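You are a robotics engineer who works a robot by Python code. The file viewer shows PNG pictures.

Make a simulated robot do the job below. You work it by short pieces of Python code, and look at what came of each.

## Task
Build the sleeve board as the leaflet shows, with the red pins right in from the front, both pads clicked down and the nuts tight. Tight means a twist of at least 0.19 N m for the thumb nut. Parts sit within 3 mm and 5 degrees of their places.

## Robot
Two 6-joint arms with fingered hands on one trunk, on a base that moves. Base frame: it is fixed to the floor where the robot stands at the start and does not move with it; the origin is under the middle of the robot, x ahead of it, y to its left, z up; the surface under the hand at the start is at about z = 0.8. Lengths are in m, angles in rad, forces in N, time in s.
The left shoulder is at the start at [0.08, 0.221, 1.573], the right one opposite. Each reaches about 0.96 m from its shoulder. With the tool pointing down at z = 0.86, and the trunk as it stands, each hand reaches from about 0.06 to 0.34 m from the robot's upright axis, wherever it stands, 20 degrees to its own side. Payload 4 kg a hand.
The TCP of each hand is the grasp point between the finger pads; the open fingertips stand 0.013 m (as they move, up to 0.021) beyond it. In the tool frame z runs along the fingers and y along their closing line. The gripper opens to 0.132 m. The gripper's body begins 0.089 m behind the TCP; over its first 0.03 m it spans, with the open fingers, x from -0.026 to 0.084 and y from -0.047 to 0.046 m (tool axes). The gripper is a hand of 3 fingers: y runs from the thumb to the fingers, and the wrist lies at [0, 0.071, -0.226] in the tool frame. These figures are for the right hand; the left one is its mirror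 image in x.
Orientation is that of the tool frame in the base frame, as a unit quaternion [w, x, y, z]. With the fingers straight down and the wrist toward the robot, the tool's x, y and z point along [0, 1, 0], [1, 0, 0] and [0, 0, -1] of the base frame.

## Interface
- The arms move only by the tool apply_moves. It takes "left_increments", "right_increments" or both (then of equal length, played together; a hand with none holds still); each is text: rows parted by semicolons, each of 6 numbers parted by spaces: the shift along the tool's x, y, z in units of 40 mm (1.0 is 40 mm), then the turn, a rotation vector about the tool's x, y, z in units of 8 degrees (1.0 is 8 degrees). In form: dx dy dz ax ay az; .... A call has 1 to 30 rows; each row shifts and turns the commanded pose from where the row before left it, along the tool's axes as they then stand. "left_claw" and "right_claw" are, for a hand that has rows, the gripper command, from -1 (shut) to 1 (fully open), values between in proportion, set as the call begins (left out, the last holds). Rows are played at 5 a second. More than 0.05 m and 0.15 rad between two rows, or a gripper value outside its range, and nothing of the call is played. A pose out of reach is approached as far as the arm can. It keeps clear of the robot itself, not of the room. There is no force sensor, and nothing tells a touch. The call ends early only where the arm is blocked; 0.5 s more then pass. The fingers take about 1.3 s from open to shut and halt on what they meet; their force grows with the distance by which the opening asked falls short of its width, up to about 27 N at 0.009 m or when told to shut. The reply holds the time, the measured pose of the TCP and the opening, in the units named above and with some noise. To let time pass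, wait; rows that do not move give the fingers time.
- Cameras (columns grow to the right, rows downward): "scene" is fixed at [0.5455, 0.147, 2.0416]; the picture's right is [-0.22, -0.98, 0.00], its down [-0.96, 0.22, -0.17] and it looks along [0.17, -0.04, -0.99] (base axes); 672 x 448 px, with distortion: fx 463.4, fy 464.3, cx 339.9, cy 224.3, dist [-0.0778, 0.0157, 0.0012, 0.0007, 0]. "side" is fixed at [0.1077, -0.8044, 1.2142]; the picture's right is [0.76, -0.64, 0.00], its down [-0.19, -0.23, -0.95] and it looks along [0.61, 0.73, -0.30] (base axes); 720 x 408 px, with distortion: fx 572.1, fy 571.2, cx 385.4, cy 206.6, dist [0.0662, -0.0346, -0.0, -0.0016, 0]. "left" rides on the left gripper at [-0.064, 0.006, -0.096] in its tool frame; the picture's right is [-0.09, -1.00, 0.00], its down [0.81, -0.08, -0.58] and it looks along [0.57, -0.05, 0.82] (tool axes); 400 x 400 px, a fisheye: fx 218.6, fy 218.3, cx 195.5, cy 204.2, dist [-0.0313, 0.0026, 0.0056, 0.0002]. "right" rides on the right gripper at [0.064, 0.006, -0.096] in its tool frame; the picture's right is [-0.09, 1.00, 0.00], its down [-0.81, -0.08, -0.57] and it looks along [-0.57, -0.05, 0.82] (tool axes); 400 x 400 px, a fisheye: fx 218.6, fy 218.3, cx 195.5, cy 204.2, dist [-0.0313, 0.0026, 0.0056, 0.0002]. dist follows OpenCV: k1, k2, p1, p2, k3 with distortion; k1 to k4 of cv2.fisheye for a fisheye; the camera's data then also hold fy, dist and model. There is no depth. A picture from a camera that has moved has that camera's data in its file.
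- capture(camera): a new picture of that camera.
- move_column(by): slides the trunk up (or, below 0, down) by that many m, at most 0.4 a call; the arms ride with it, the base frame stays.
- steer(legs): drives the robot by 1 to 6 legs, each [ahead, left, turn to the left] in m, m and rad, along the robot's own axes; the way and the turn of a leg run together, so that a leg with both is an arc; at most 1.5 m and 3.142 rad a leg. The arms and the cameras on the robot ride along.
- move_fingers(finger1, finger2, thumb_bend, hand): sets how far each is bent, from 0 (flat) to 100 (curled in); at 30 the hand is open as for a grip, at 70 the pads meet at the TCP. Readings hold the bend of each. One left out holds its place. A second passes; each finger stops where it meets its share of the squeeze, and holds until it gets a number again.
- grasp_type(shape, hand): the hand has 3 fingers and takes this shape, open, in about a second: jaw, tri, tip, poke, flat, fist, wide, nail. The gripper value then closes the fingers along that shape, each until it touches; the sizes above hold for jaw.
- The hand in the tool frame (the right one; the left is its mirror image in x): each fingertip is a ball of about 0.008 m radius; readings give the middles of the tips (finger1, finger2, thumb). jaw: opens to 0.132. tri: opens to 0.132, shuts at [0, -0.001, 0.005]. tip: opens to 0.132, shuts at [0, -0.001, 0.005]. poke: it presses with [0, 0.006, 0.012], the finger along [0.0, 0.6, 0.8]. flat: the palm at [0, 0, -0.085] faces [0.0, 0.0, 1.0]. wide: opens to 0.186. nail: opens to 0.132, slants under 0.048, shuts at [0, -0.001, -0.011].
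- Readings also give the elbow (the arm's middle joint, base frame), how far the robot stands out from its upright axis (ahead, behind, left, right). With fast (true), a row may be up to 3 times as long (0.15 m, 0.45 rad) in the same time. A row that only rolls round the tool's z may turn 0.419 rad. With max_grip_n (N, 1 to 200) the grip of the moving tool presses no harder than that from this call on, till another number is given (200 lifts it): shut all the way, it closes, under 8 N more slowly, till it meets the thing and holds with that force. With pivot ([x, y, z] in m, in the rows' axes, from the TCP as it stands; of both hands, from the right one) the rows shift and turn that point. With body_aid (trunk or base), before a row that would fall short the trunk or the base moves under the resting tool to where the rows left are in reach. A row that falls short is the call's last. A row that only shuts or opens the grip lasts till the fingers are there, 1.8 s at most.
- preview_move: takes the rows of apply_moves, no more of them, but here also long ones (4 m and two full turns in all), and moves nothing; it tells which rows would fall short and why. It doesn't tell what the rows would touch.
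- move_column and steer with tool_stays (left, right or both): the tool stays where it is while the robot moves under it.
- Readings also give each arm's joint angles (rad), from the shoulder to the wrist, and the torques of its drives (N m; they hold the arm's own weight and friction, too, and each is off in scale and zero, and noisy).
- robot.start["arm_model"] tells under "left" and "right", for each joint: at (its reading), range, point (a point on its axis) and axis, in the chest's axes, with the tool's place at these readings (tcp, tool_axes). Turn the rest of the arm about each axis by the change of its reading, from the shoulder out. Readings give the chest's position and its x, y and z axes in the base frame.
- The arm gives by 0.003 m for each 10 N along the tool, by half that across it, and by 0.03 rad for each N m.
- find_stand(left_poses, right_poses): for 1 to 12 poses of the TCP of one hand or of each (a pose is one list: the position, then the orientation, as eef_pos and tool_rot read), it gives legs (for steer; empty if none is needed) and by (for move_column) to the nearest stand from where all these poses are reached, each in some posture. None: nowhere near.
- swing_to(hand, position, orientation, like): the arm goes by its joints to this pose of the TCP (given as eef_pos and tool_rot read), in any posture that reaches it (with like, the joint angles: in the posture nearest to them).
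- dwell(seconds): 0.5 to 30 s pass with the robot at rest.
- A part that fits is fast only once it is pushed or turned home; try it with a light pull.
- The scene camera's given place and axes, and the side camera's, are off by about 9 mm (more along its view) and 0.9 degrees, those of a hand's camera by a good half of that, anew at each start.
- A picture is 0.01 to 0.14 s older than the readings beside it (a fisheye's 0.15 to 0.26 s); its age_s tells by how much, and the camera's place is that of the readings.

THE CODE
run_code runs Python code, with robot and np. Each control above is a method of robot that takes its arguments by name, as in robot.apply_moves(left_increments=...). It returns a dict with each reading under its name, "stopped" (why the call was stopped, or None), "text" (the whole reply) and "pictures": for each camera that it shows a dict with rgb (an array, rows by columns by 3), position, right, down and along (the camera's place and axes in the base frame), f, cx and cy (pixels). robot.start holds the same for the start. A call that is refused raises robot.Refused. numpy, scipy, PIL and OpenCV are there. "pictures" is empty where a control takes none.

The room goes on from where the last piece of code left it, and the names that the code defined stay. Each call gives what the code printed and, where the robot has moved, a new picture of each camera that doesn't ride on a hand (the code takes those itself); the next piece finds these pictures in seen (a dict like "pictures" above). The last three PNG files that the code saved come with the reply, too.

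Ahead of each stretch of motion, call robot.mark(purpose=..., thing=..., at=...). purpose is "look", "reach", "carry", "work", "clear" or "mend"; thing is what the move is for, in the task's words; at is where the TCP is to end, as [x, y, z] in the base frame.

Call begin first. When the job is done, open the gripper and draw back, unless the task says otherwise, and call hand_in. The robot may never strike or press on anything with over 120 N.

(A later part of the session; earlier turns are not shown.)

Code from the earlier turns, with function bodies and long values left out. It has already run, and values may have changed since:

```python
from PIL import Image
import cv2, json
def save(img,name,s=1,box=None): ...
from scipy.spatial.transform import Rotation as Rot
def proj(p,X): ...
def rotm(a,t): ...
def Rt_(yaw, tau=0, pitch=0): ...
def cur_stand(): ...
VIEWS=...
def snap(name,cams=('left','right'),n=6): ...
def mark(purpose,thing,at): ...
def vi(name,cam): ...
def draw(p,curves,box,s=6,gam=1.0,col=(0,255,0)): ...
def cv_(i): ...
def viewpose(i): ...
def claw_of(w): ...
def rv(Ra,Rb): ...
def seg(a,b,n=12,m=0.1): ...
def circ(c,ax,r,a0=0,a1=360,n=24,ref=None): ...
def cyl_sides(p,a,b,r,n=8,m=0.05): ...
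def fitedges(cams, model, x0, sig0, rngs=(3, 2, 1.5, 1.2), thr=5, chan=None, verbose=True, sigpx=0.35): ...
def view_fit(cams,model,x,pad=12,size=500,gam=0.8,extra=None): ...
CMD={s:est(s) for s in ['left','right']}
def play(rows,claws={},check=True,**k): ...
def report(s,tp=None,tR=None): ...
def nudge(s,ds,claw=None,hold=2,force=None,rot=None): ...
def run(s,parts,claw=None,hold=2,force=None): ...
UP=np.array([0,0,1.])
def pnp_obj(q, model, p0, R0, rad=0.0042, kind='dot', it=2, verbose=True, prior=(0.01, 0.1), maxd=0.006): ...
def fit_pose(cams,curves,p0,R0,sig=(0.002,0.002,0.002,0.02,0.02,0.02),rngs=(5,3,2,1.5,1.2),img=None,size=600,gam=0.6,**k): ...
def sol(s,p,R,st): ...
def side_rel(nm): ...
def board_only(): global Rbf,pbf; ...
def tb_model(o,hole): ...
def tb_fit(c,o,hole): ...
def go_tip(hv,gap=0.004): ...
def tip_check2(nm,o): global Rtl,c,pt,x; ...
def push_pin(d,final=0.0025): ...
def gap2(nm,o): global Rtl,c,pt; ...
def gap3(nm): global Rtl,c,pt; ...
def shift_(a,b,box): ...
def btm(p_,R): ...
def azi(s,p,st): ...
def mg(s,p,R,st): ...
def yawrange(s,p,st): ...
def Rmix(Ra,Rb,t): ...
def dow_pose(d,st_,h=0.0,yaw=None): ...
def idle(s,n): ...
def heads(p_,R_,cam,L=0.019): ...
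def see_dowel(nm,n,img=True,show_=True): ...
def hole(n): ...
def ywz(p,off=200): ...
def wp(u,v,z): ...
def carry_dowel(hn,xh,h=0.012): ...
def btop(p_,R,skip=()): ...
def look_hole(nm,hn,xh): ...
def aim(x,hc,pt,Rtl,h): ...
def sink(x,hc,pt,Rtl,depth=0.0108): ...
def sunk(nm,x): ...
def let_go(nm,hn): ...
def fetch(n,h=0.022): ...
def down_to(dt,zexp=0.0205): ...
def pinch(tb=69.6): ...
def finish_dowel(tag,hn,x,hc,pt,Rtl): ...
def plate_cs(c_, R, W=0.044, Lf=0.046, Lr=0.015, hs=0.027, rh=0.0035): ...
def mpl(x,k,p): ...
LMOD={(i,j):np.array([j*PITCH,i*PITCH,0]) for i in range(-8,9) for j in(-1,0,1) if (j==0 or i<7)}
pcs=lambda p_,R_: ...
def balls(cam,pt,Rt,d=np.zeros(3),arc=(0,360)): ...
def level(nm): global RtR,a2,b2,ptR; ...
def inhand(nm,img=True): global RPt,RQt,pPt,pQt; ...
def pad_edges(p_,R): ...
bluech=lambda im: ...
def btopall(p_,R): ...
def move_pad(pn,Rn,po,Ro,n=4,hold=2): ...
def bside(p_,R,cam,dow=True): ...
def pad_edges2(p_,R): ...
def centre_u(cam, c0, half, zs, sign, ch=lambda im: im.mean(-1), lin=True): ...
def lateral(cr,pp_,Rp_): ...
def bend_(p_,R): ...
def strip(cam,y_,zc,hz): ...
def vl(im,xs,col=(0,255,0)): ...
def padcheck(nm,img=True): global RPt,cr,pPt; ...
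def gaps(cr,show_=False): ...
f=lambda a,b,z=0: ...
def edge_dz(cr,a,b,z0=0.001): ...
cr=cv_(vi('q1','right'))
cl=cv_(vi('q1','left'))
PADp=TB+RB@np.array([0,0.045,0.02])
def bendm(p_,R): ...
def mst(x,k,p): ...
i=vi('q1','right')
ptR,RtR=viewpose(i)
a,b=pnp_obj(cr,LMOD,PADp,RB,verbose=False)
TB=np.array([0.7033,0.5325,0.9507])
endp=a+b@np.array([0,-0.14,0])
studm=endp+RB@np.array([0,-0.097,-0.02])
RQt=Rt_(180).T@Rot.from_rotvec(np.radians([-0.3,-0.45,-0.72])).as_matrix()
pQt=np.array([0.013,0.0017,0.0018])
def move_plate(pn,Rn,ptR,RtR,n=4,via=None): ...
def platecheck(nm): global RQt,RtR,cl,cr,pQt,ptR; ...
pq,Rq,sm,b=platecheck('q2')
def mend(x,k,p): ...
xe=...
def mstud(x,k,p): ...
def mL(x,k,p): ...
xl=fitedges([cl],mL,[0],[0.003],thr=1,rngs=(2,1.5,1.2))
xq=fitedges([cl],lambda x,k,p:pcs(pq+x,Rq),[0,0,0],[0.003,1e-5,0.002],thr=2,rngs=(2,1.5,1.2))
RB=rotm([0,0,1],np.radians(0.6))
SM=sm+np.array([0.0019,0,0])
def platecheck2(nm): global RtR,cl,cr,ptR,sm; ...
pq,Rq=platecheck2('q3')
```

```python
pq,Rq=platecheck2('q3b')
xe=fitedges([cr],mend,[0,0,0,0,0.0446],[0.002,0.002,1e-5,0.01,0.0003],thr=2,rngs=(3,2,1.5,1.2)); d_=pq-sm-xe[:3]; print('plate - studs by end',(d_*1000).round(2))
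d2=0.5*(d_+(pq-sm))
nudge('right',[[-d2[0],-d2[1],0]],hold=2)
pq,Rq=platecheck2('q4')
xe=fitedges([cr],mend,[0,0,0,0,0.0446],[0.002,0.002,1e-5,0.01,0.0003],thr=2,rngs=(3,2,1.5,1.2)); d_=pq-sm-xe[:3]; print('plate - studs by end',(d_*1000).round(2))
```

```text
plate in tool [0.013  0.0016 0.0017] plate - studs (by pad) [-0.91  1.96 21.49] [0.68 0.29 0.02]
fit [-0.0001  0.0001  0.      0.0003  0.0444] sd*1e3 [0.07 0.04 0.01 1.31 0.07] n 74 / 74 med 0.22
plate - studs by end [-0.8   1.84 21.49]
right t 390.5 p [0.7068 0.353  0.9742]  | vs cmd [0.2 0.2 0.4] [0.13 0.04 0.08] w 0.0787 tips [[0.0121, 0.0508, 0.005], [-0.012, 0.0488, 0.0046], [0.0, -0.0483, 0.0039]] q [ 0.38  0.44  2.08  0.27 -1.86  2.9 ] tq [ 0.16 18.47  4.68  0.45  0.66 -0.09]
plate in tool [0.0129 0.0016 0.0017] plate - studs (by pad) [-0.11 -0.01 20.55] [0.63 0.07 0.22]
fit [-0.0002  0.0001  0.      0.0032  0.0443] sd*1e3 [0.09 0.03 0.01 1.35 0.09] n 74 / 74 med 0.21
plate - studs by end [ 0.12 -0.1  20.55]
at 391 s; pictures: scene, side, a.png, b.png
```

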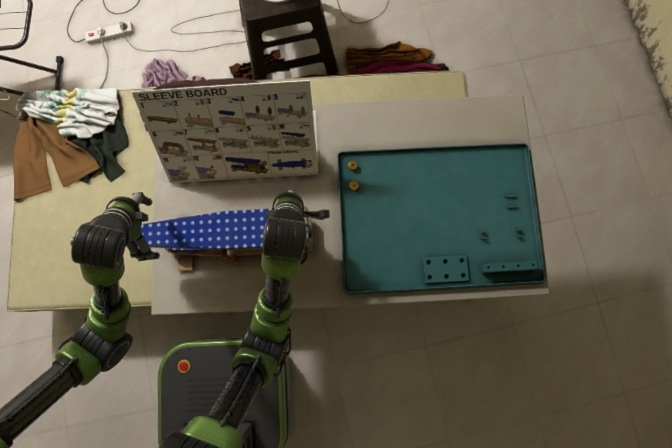

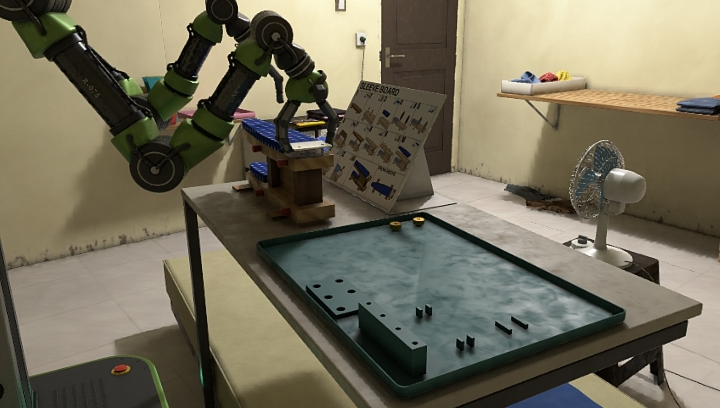

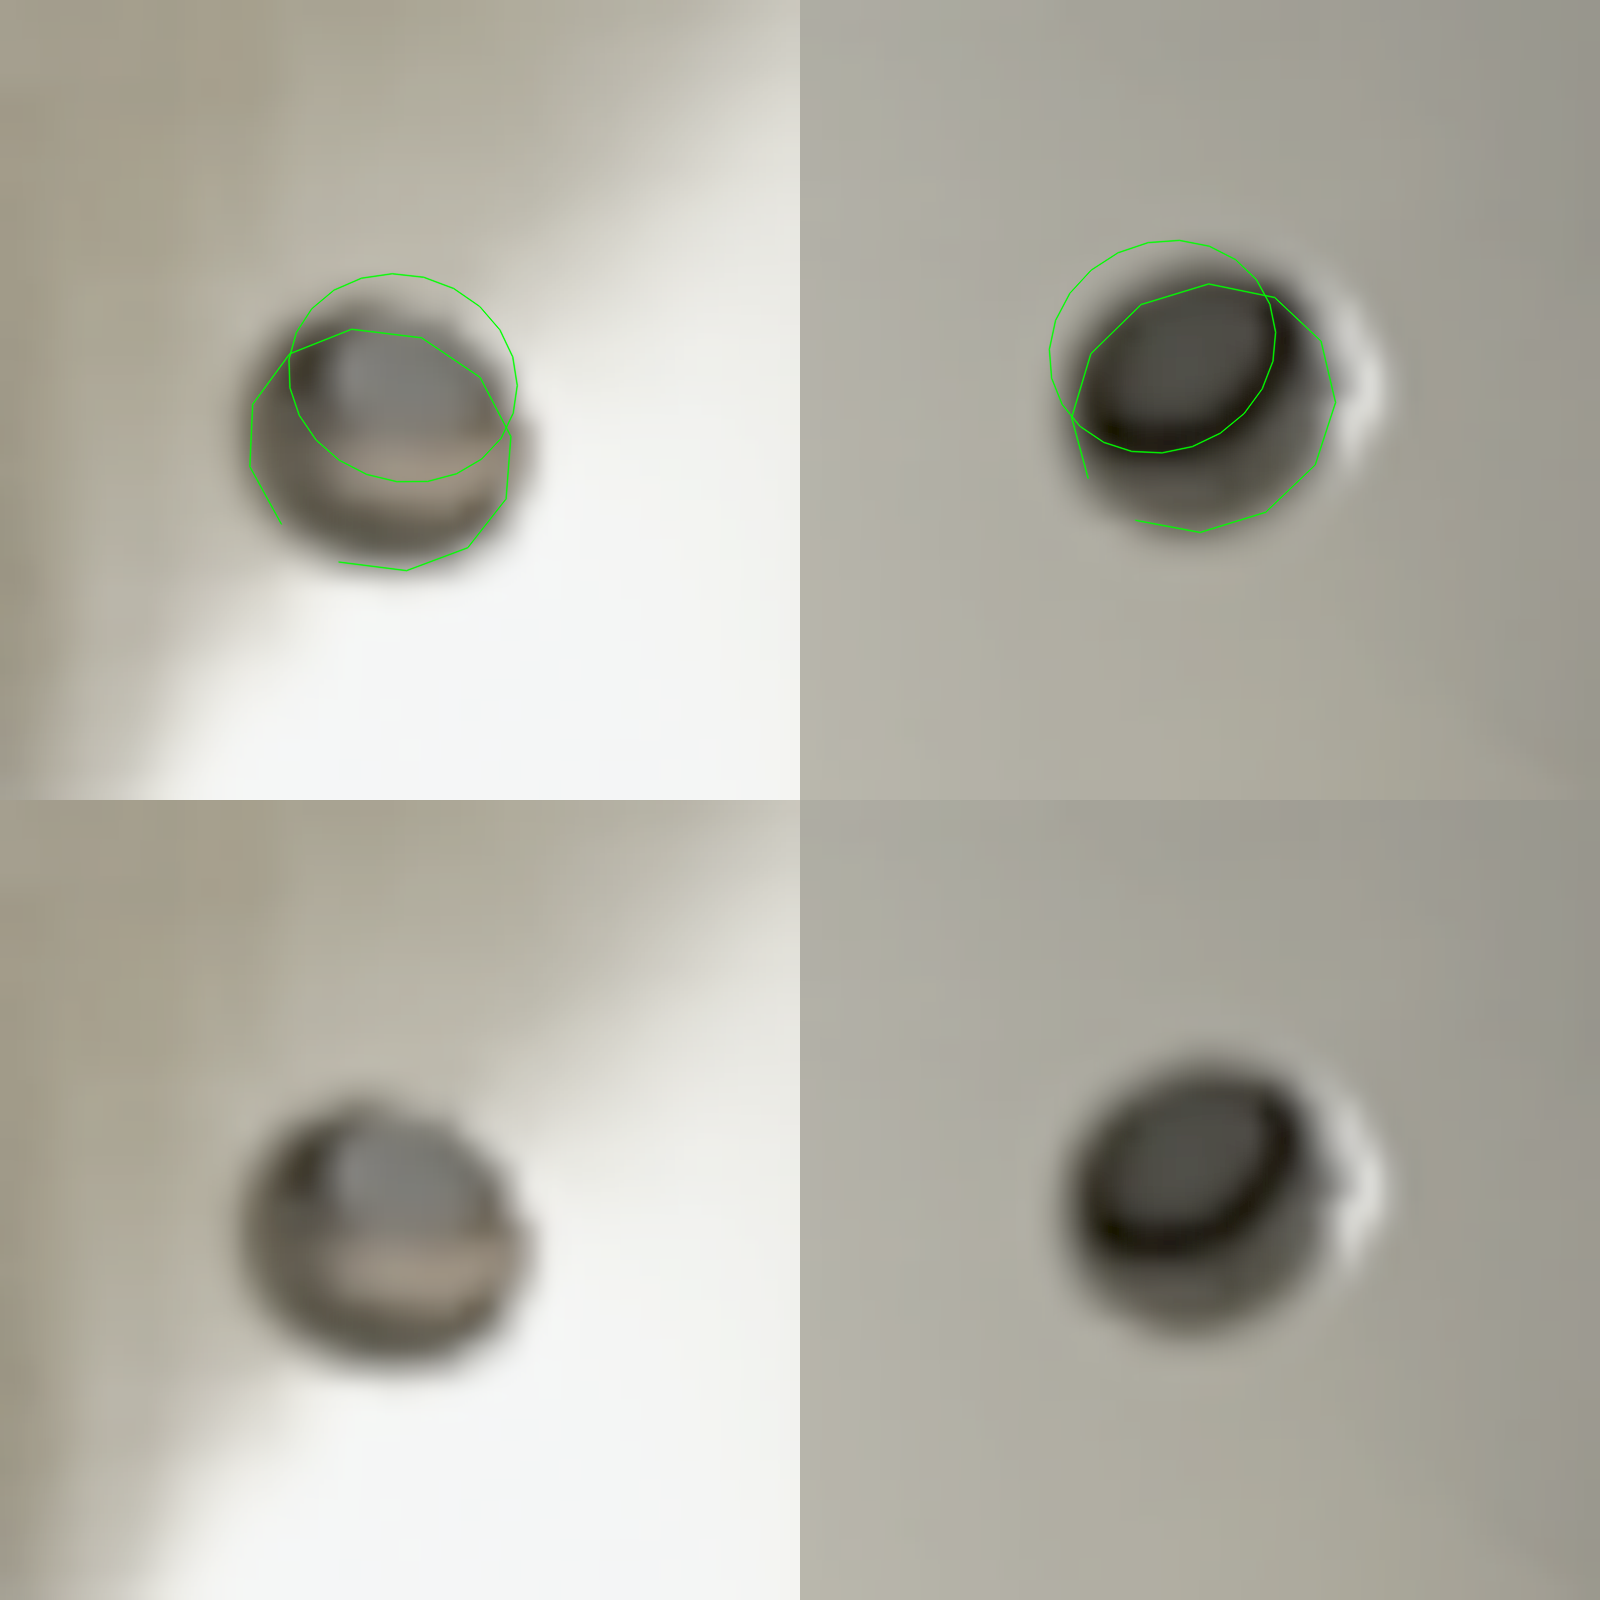

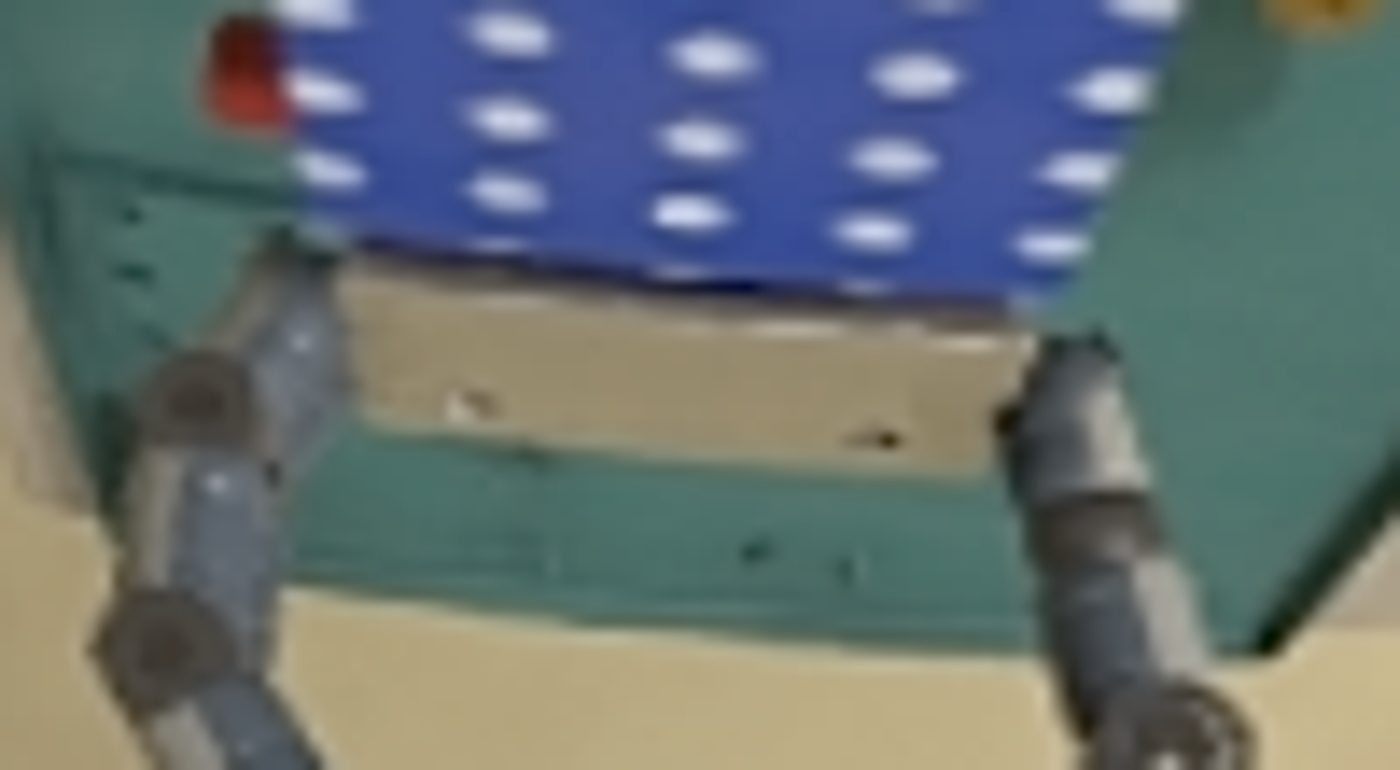

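```python
mark('carry','plate',CMD['right'][0]-UP*0.01)
nudge('right',[[0,0,-0.002],[0,0,-0.0025],[0,0,-0.003],[0,0,-0.0025]],hold=2)
pq,Rq=platecheck2('q5'); save(draw(cr,[],(90,100,310,270),7,0.8),'a.png')
```

```text
right t 391.8 p [0.7062 0.3529 0.9649]  | vs cmd [-0.5  0.1  1. ] [0.11 0.   0.04] w 0.0787 tips [[0.0121, 0.0508, 0.005], [-0.012, 0.0488, 0.0046], [0.0, -0.0483, 0.0039]] q [ 0.38  0.42  2.08  0.27 -1.84  2.89] tq [-0.42 18.05  4.44  0.45  0.69 -0.04]
plate in tool [0.013  0.002  0.0017] plate - studs (by pad) [-0.52 -0.18 11.87] [ 0.56 -0.2  -0.17]
at 392 s; pictures: scene, side, b.png, a.png
```

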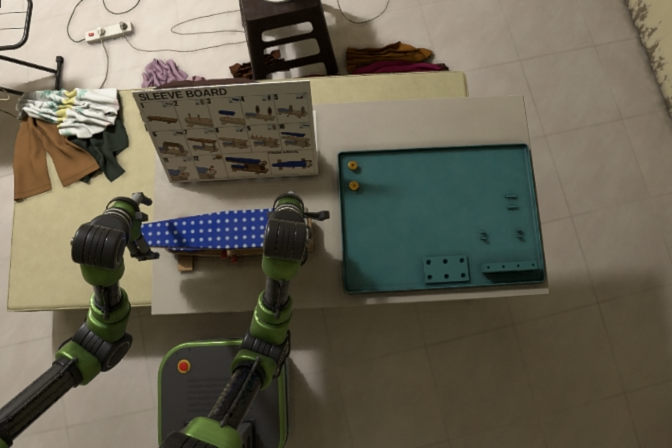

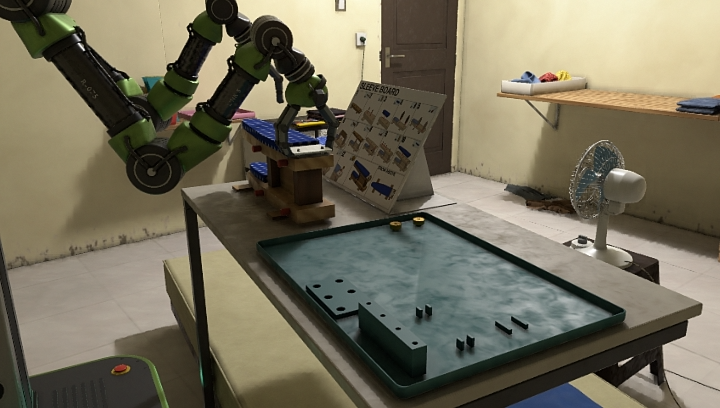

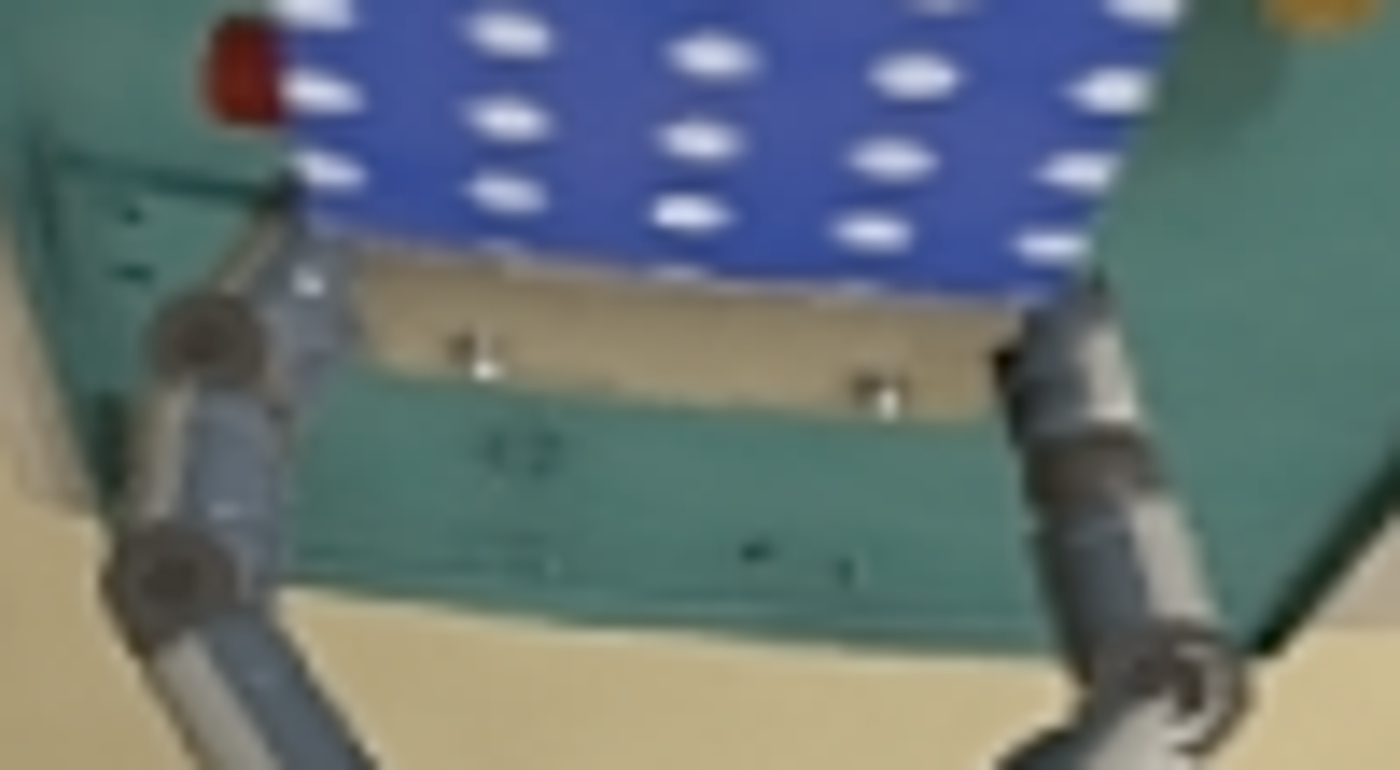

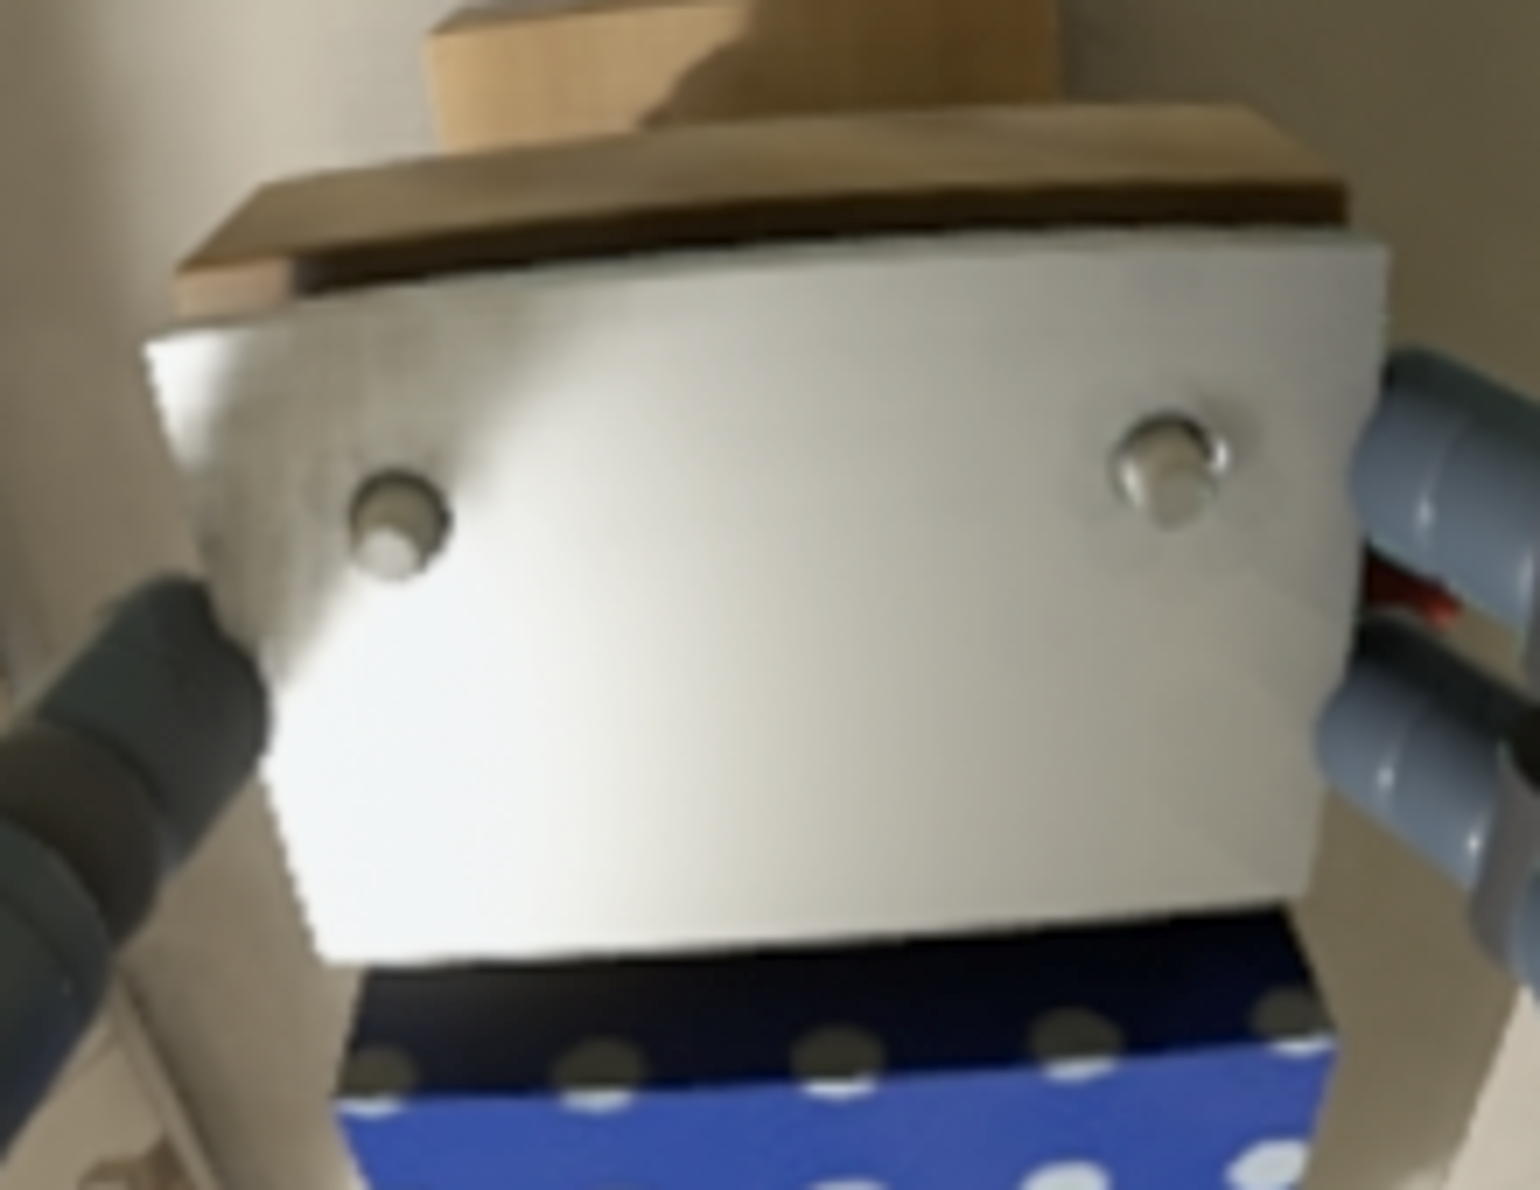

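```python
nudge('right',[[0.0003,0,-0.002]],hold=0)
mark('clear','plate',CMD['right'][0])
play({'right':np.zeros((3,6))},{'right':claw_of(0.098)}); report('right')
snap('q6',('left','right'),n=10); cr=cv_(vi('q6','right')); cl=cv_(vi('q6','left')); ptR,RtR=viewpose(vi('q6','right'))
a,b=pnp_obj(cr,LMOD,TB+RB@np.array([0,0.045,0.02]),rotm([0,0,1],0.002),verbose=False); sm=a+b@np.array([0.0019,-0.237,-0.02])
pq,Rq=fit_pose([cr],lambda p_,R_:pcs(p_,R_)[:4],sm+UP*0.004,RB,sig=(0.001,0.001,0.003,0.05,0.05,0.01),rngs=(5,3,2,1.5,1.2)); print('plate - studs',(pq-sm)*1000,rv(Rq,RB),sm)
save(draw(cr,pcs(pq,Rq)[:4],(90,100,310,270),7,0.8),'a.png')
```

```text
right t 392.6 p [0.7062 0.3529 0.9628]  | vs cmd [-0.7  0.   1. ] [0.1  0.09 0.07] w 0.0787 tips [[0.0121, 0.0508, 0.005], [-0.012, 0.0488, 0.0046], [0.0, -0.0483, 0.0039]] q [ 0.38  0.41  2.08  0.27 -1.83  2.89] tq [-0.54 17.5   4.27  0.41  0.72 -0.12]
right t 394.1 p [0.7063 0.3529 0.9629]  | vs cmd [-0.7  0.1  1.1] [0.1  0.01 0.06] w 0.0984 tips [[0.0115, 0.0567, 0.005], [-0.0121, 0.0579, 0.0052], [-0.0002, -0.0574, 0.004]] q [ 0.38  0.41  2.08  0.27 -1.83  2.89] tq [-0.19 17.82  4.62  0.47  0.59 -0.03]
fit [ 0.0001 -0.0001 -0.0005 -0.0077 -0.0023  0.0007] sd*1e3 [0.14 0.07 0.14 3.22 5.61 2.52] n 48 / 48 med 0.13
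plate - studs [ 0.0813 -0.1533  3.466 ] [-0.438  -0.1351  0.0416] [0.7047 0.3407 0.9515]
at 394 s; pictures: scene, side, a.png
```

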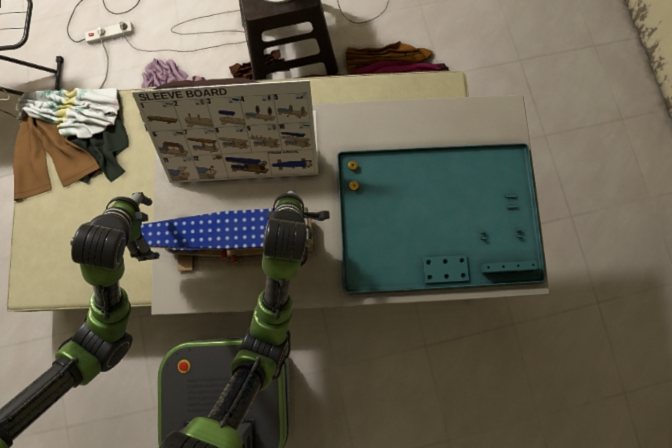

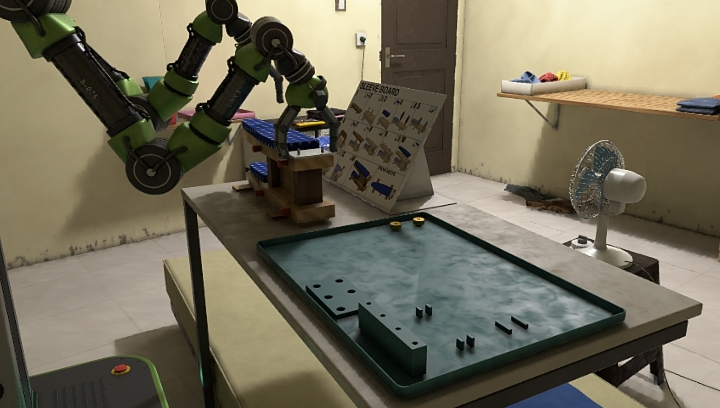

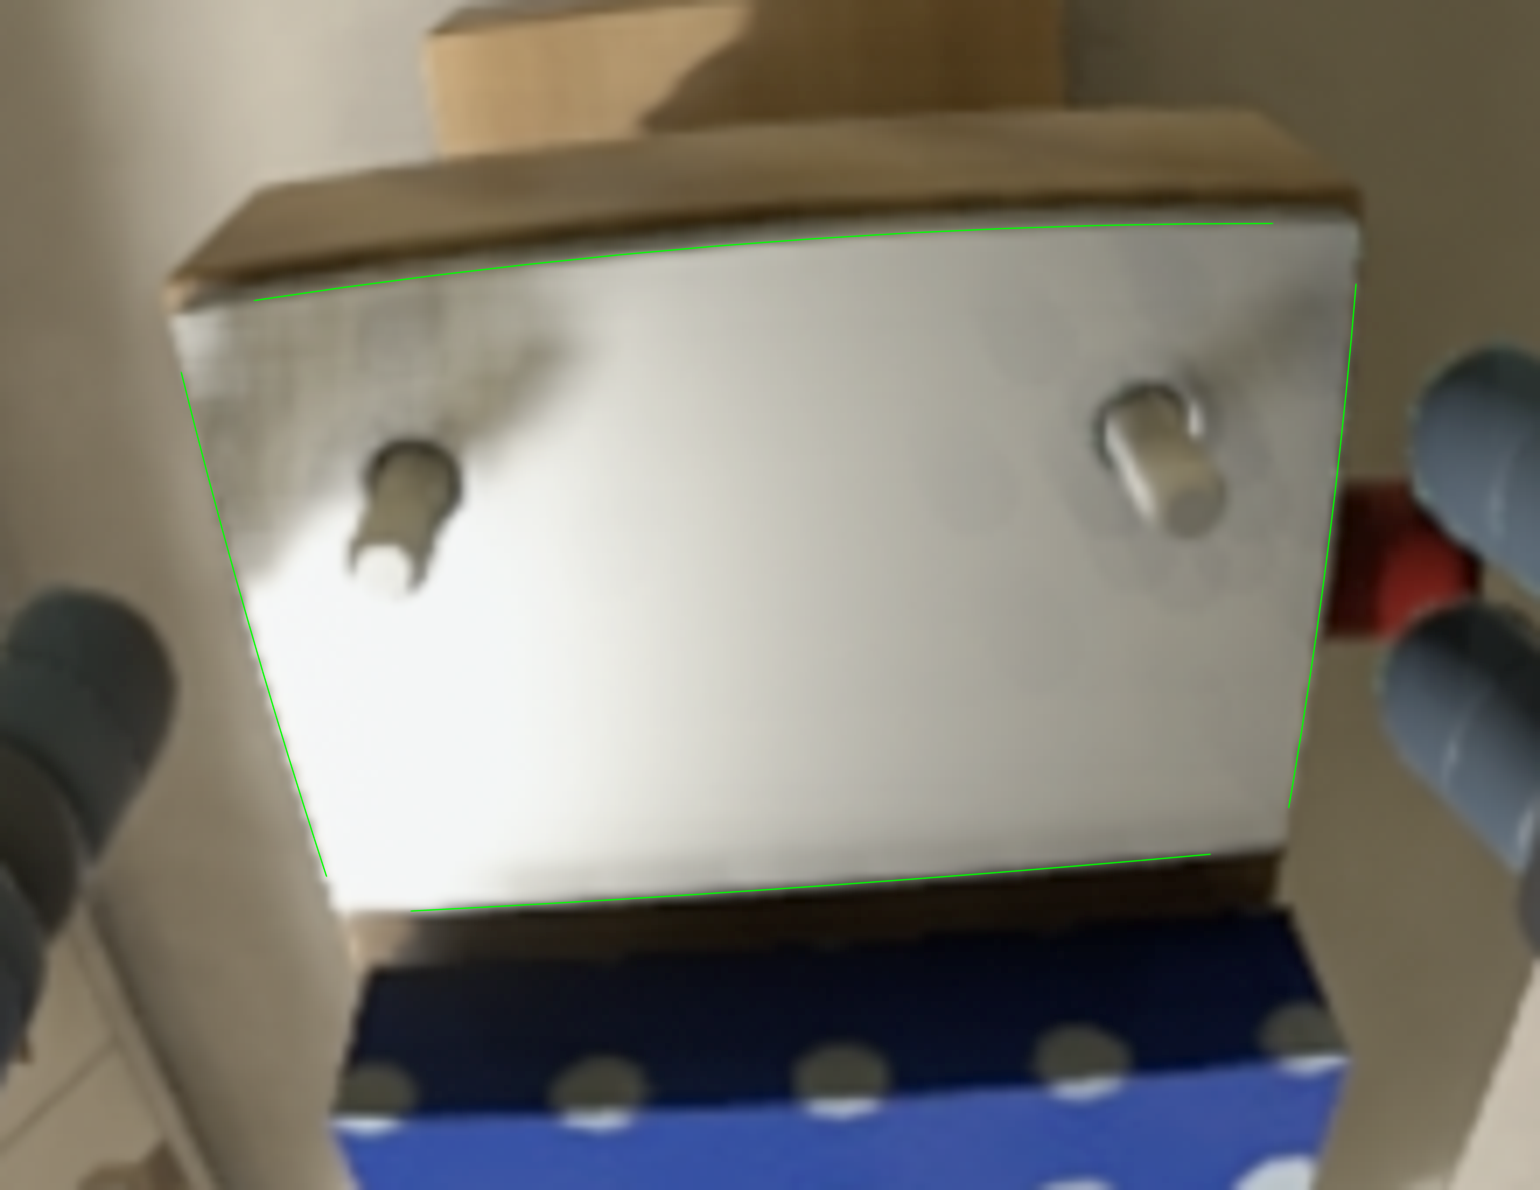

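```python
SM=np.array([0.7052,0.3407,0.9508])
NUT=dict(na=np.array([0.8932,0.2016,0.818]),nb=np.array([0.8352,0.2013,0.818]))
pc=NUT['nb']; cand=[]
for i,v in enumerate(VIEWS):
    if v['cam'] in('left','right'):
        c=cv_(i); d=pc-c['position']; uv=proj(c,pc[None])[0]
        if d@c['along']>0.05 and np.hypot(uv[0]-200,uv[1]-200)<215 and uv.min()>10 and uv.max()<390:
            px=c['rgb'][int(uv[1])-3:int(uv[1])+4,int(uv[0])-3:int(uv[0])+4].reshape(-1,3).astype(float).mean(0)
            if px[0]-px[2]>45 and px[1]-px[2]>30: cand.append((np.linalg.norm(d),i,v['name'],v['cam'],uv.round(0),np.degrees(np.arcsin(-d[2]/np.linalg.norm(d))).round(0)))
cand.sort(key=lambda t:t[0]); sel=[]; 
for t in cand:
    if all(abs(t[5]-s_[5])>3 or abs(t[0]-s_[0])>0.04 for s_ in sel): sel.append(t)
for t in sel[:12]: print(t)
ims=[]
for t in sel[:11]:
    c=cv_(t[1]); uv=t[4].astype(int); hw=max(8,int(0.028/t[0]*218))
    im=Image.fromarray(c['rgb']).crop((uv[0]-hw,uv[1]-hw,uv[0]+hw,uv[1]+hw)).resize((420,420),Image.BICUBIC); im=(255*(np.array(im)/255.)**0.7).astype(np.uint8); cv2.putText(im,str(t[1]),(5,20),0,0.7,(0,255,0),2); ims.append(im)
snap('n0',('side','scene'),n=20); sd=cv_(vi('n0','side'))
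ims.append(draw(sd,[],(386,202,428,244),10,0.7))
while len(ims)<12: ims.append(ims[-1])
save(np.vstack([np.hstack(ims[k:k+4]) for k in(0,4,8)]),'a.png')
```

```text
(np.float64(0.15028517286134505), 230, 'p8', 'right', array([115.,  22.]), np.float64(71.0))
(np.float64(0.21573333713406762), 73, 'v48', 'left', array([389., 127.]), np.float64(32.0))
(np.float64(0.23330854683269212), 71, 'v47', 'left', array([370., 137.]), np.float64(38.0))
(np.float64(0.30086819075145216), 242, 'q1', 'right', array([91., 63.]), np.float64(64.0))
(np.float64(0.30872586746188707), 49, 'v31', 'right', array([ 16., 245.]), np.float64(20.0))
(np.float64(0.3114217942394011), 50, 'v32', 'right', array([ 22., 271.]), np.float64(15.0))
(np.float64(0.3441437595045996), 110, 'v70', 'left', array([377., 142.]), np.float64(41.0))
(np.float64(0.34985315473657047), 74, 'v49', 'left', array([285.,  91.]), np.float64(29.0))
(np.float64(0.355090967590359), 216, 'p5', 'left', array([324.,  31.]), np.float64(55.0))
(np.float64(0.4139107676245045), 127, 'v78', 'left', array([258., 276.]), np.float64(36.0))
(np.float64(0.4324244342048525), 123, 'v76', 'left', array([256., 263.]), np.float64(40.0))
(np.float64(0.4326578204335289), 120, 'v75', 'right', array([ 30., 264.]), np.float64(32.0))
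at 394 s; pictures: a.png
```

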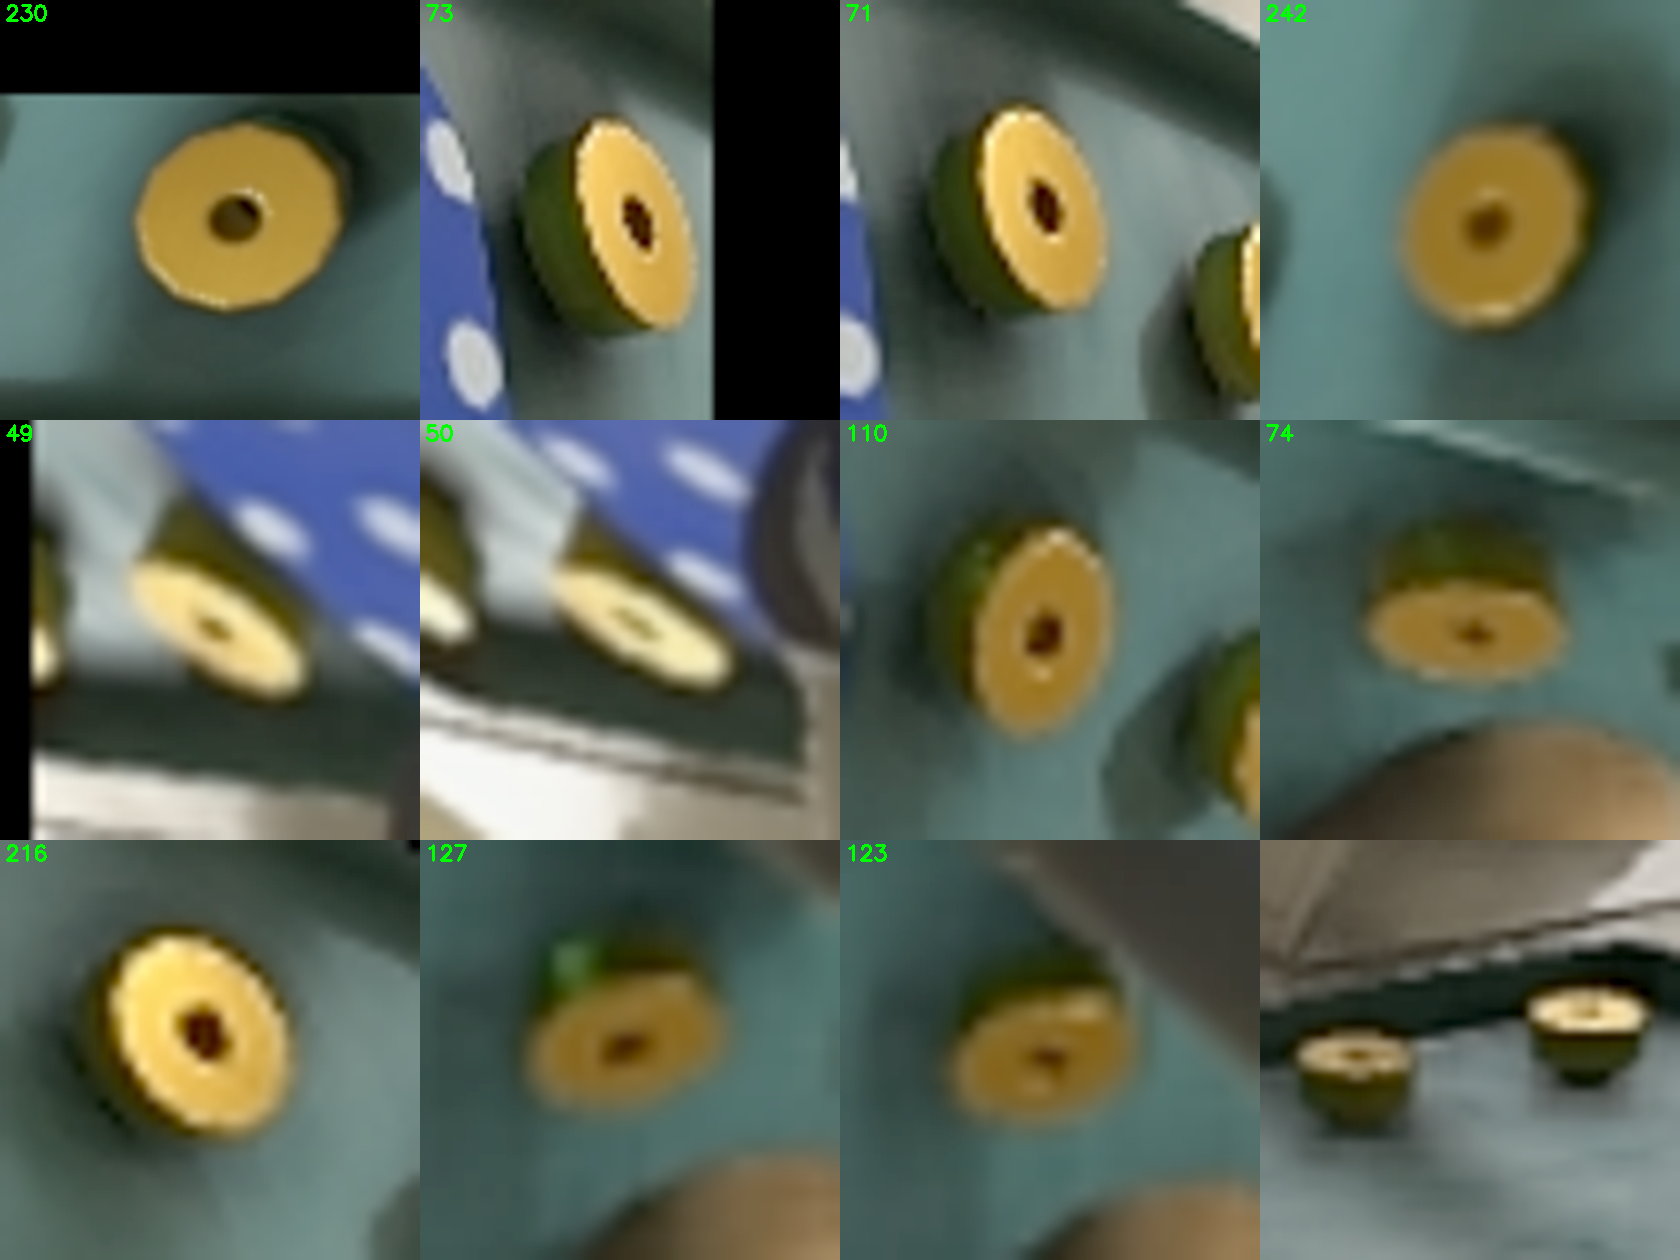

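```python
brass=lambda im:(im[...,0]+0.5*im[...,1]-1.5*im[...,2])*0.6
def mnut(x,k,p):
    top=x[:3]; d=p['position']-top; el=d[2]/np.linalg.norm(d)
    cs=[circ(top,UP,x[3],0,345,24),circ(top,UP,x[5],0,330,12)]
    cs+=[circ(top-UP*x[4],UP,x[3],-70,70,12,ref=d)]
    return cs
ids=[230,73,71,110,74,216,242]; cams=[cv_(i) for i in ids]+[sd]
for n in('nb','na'):
    cc=[c for c in cams if (lambda uv:uv.min()>12 and (c['model']!='fisheye' or (uv.max()<388 and np.hypot(*(uv-200))<212)))(proj(c,NUT[n][None])[0])]
    xn=fitedges(cc,mnut,np.r_[NUT[n],0.0128,0.009,0.003],[0.002,0.002,0.002,0.001,0.002,0.0005],chan=brass,thr=2,rngs=(2.5,2,1.5,1.2)); NUT[n]=xn[:3]
    if n=='nb': save(np.vstack([view_fit(cams[:4],mnut,xn,size=420,gam=0.6),view_fit(cams[4:],mnut,xn,size=420,gam=0.6)]),'a.png')
save(draw(sd,mnut(xn,0,sd)+[circ(np.r_[xn[:2],0.8045],UP,0.007)],(386,208,428,236),36,0.5),'b.png')
st=cur_stand(); print(st)
def yawrange(s,p,st):
    ok=[]
    for yw in range(180,540,10):
        r=sol(s,p,Rt_(yw),st); ok.append('.' if r is None else ('#' if r[1]>0.04 else '-'))
    return ''.join(ok)
for H in(1.27,1.35,1.42,1.5,1.54,1.585):
    s_=[st[0],st[1],0,H]; print(H,yawrange('right',(0.678,0.341,0.97),s_),yawrange('right',(0.732,0.341,0.97),s_),yawrange('right',(0.893,0.2,0.817),s_),yawrange('right',(0.835,0.2,0.817),s_))
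```

```text
fit [0.8339 0.2021 0.8178 0.0119 0.0086 0.0025] sd*1e3 [0.08 0.06 0.09 0.05 0.19 0.08] n 296 / 336 med 0.36
fit [0.8916 0.2027 0.8182 0.0121 0.009  0.0021] sd*1e3 [0.16 0.12 0.14 0.1  0.24 0.14] n 123 / 144 med 0.21
[np.float64(0.1687024075381606), np.float64(0.7299849777158626), np.float64(-0.0004670748005670411), np.float64(1.2708)]
1.27 ###---------------------------###--- ####-------------------------####--- ###-........................-####--# #######-................#########--#
1.35 #####----------------------######--- ######---------------------######--- .................................--. ####-.....................-######-##
1.42 #######-------------------#######--# ########------------------########-- .................................... --............................-##-##
1.5 ########----------------##########-# #########---------------##########-# .................................... ....................................
1.54 #########--------------###########-# ###########------------###########-# .................................... ....................................
1.585 ###########-----------############-# #############-------##############-# .................................... ....................................
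at 394 s; pictures: a.png, b.png
```

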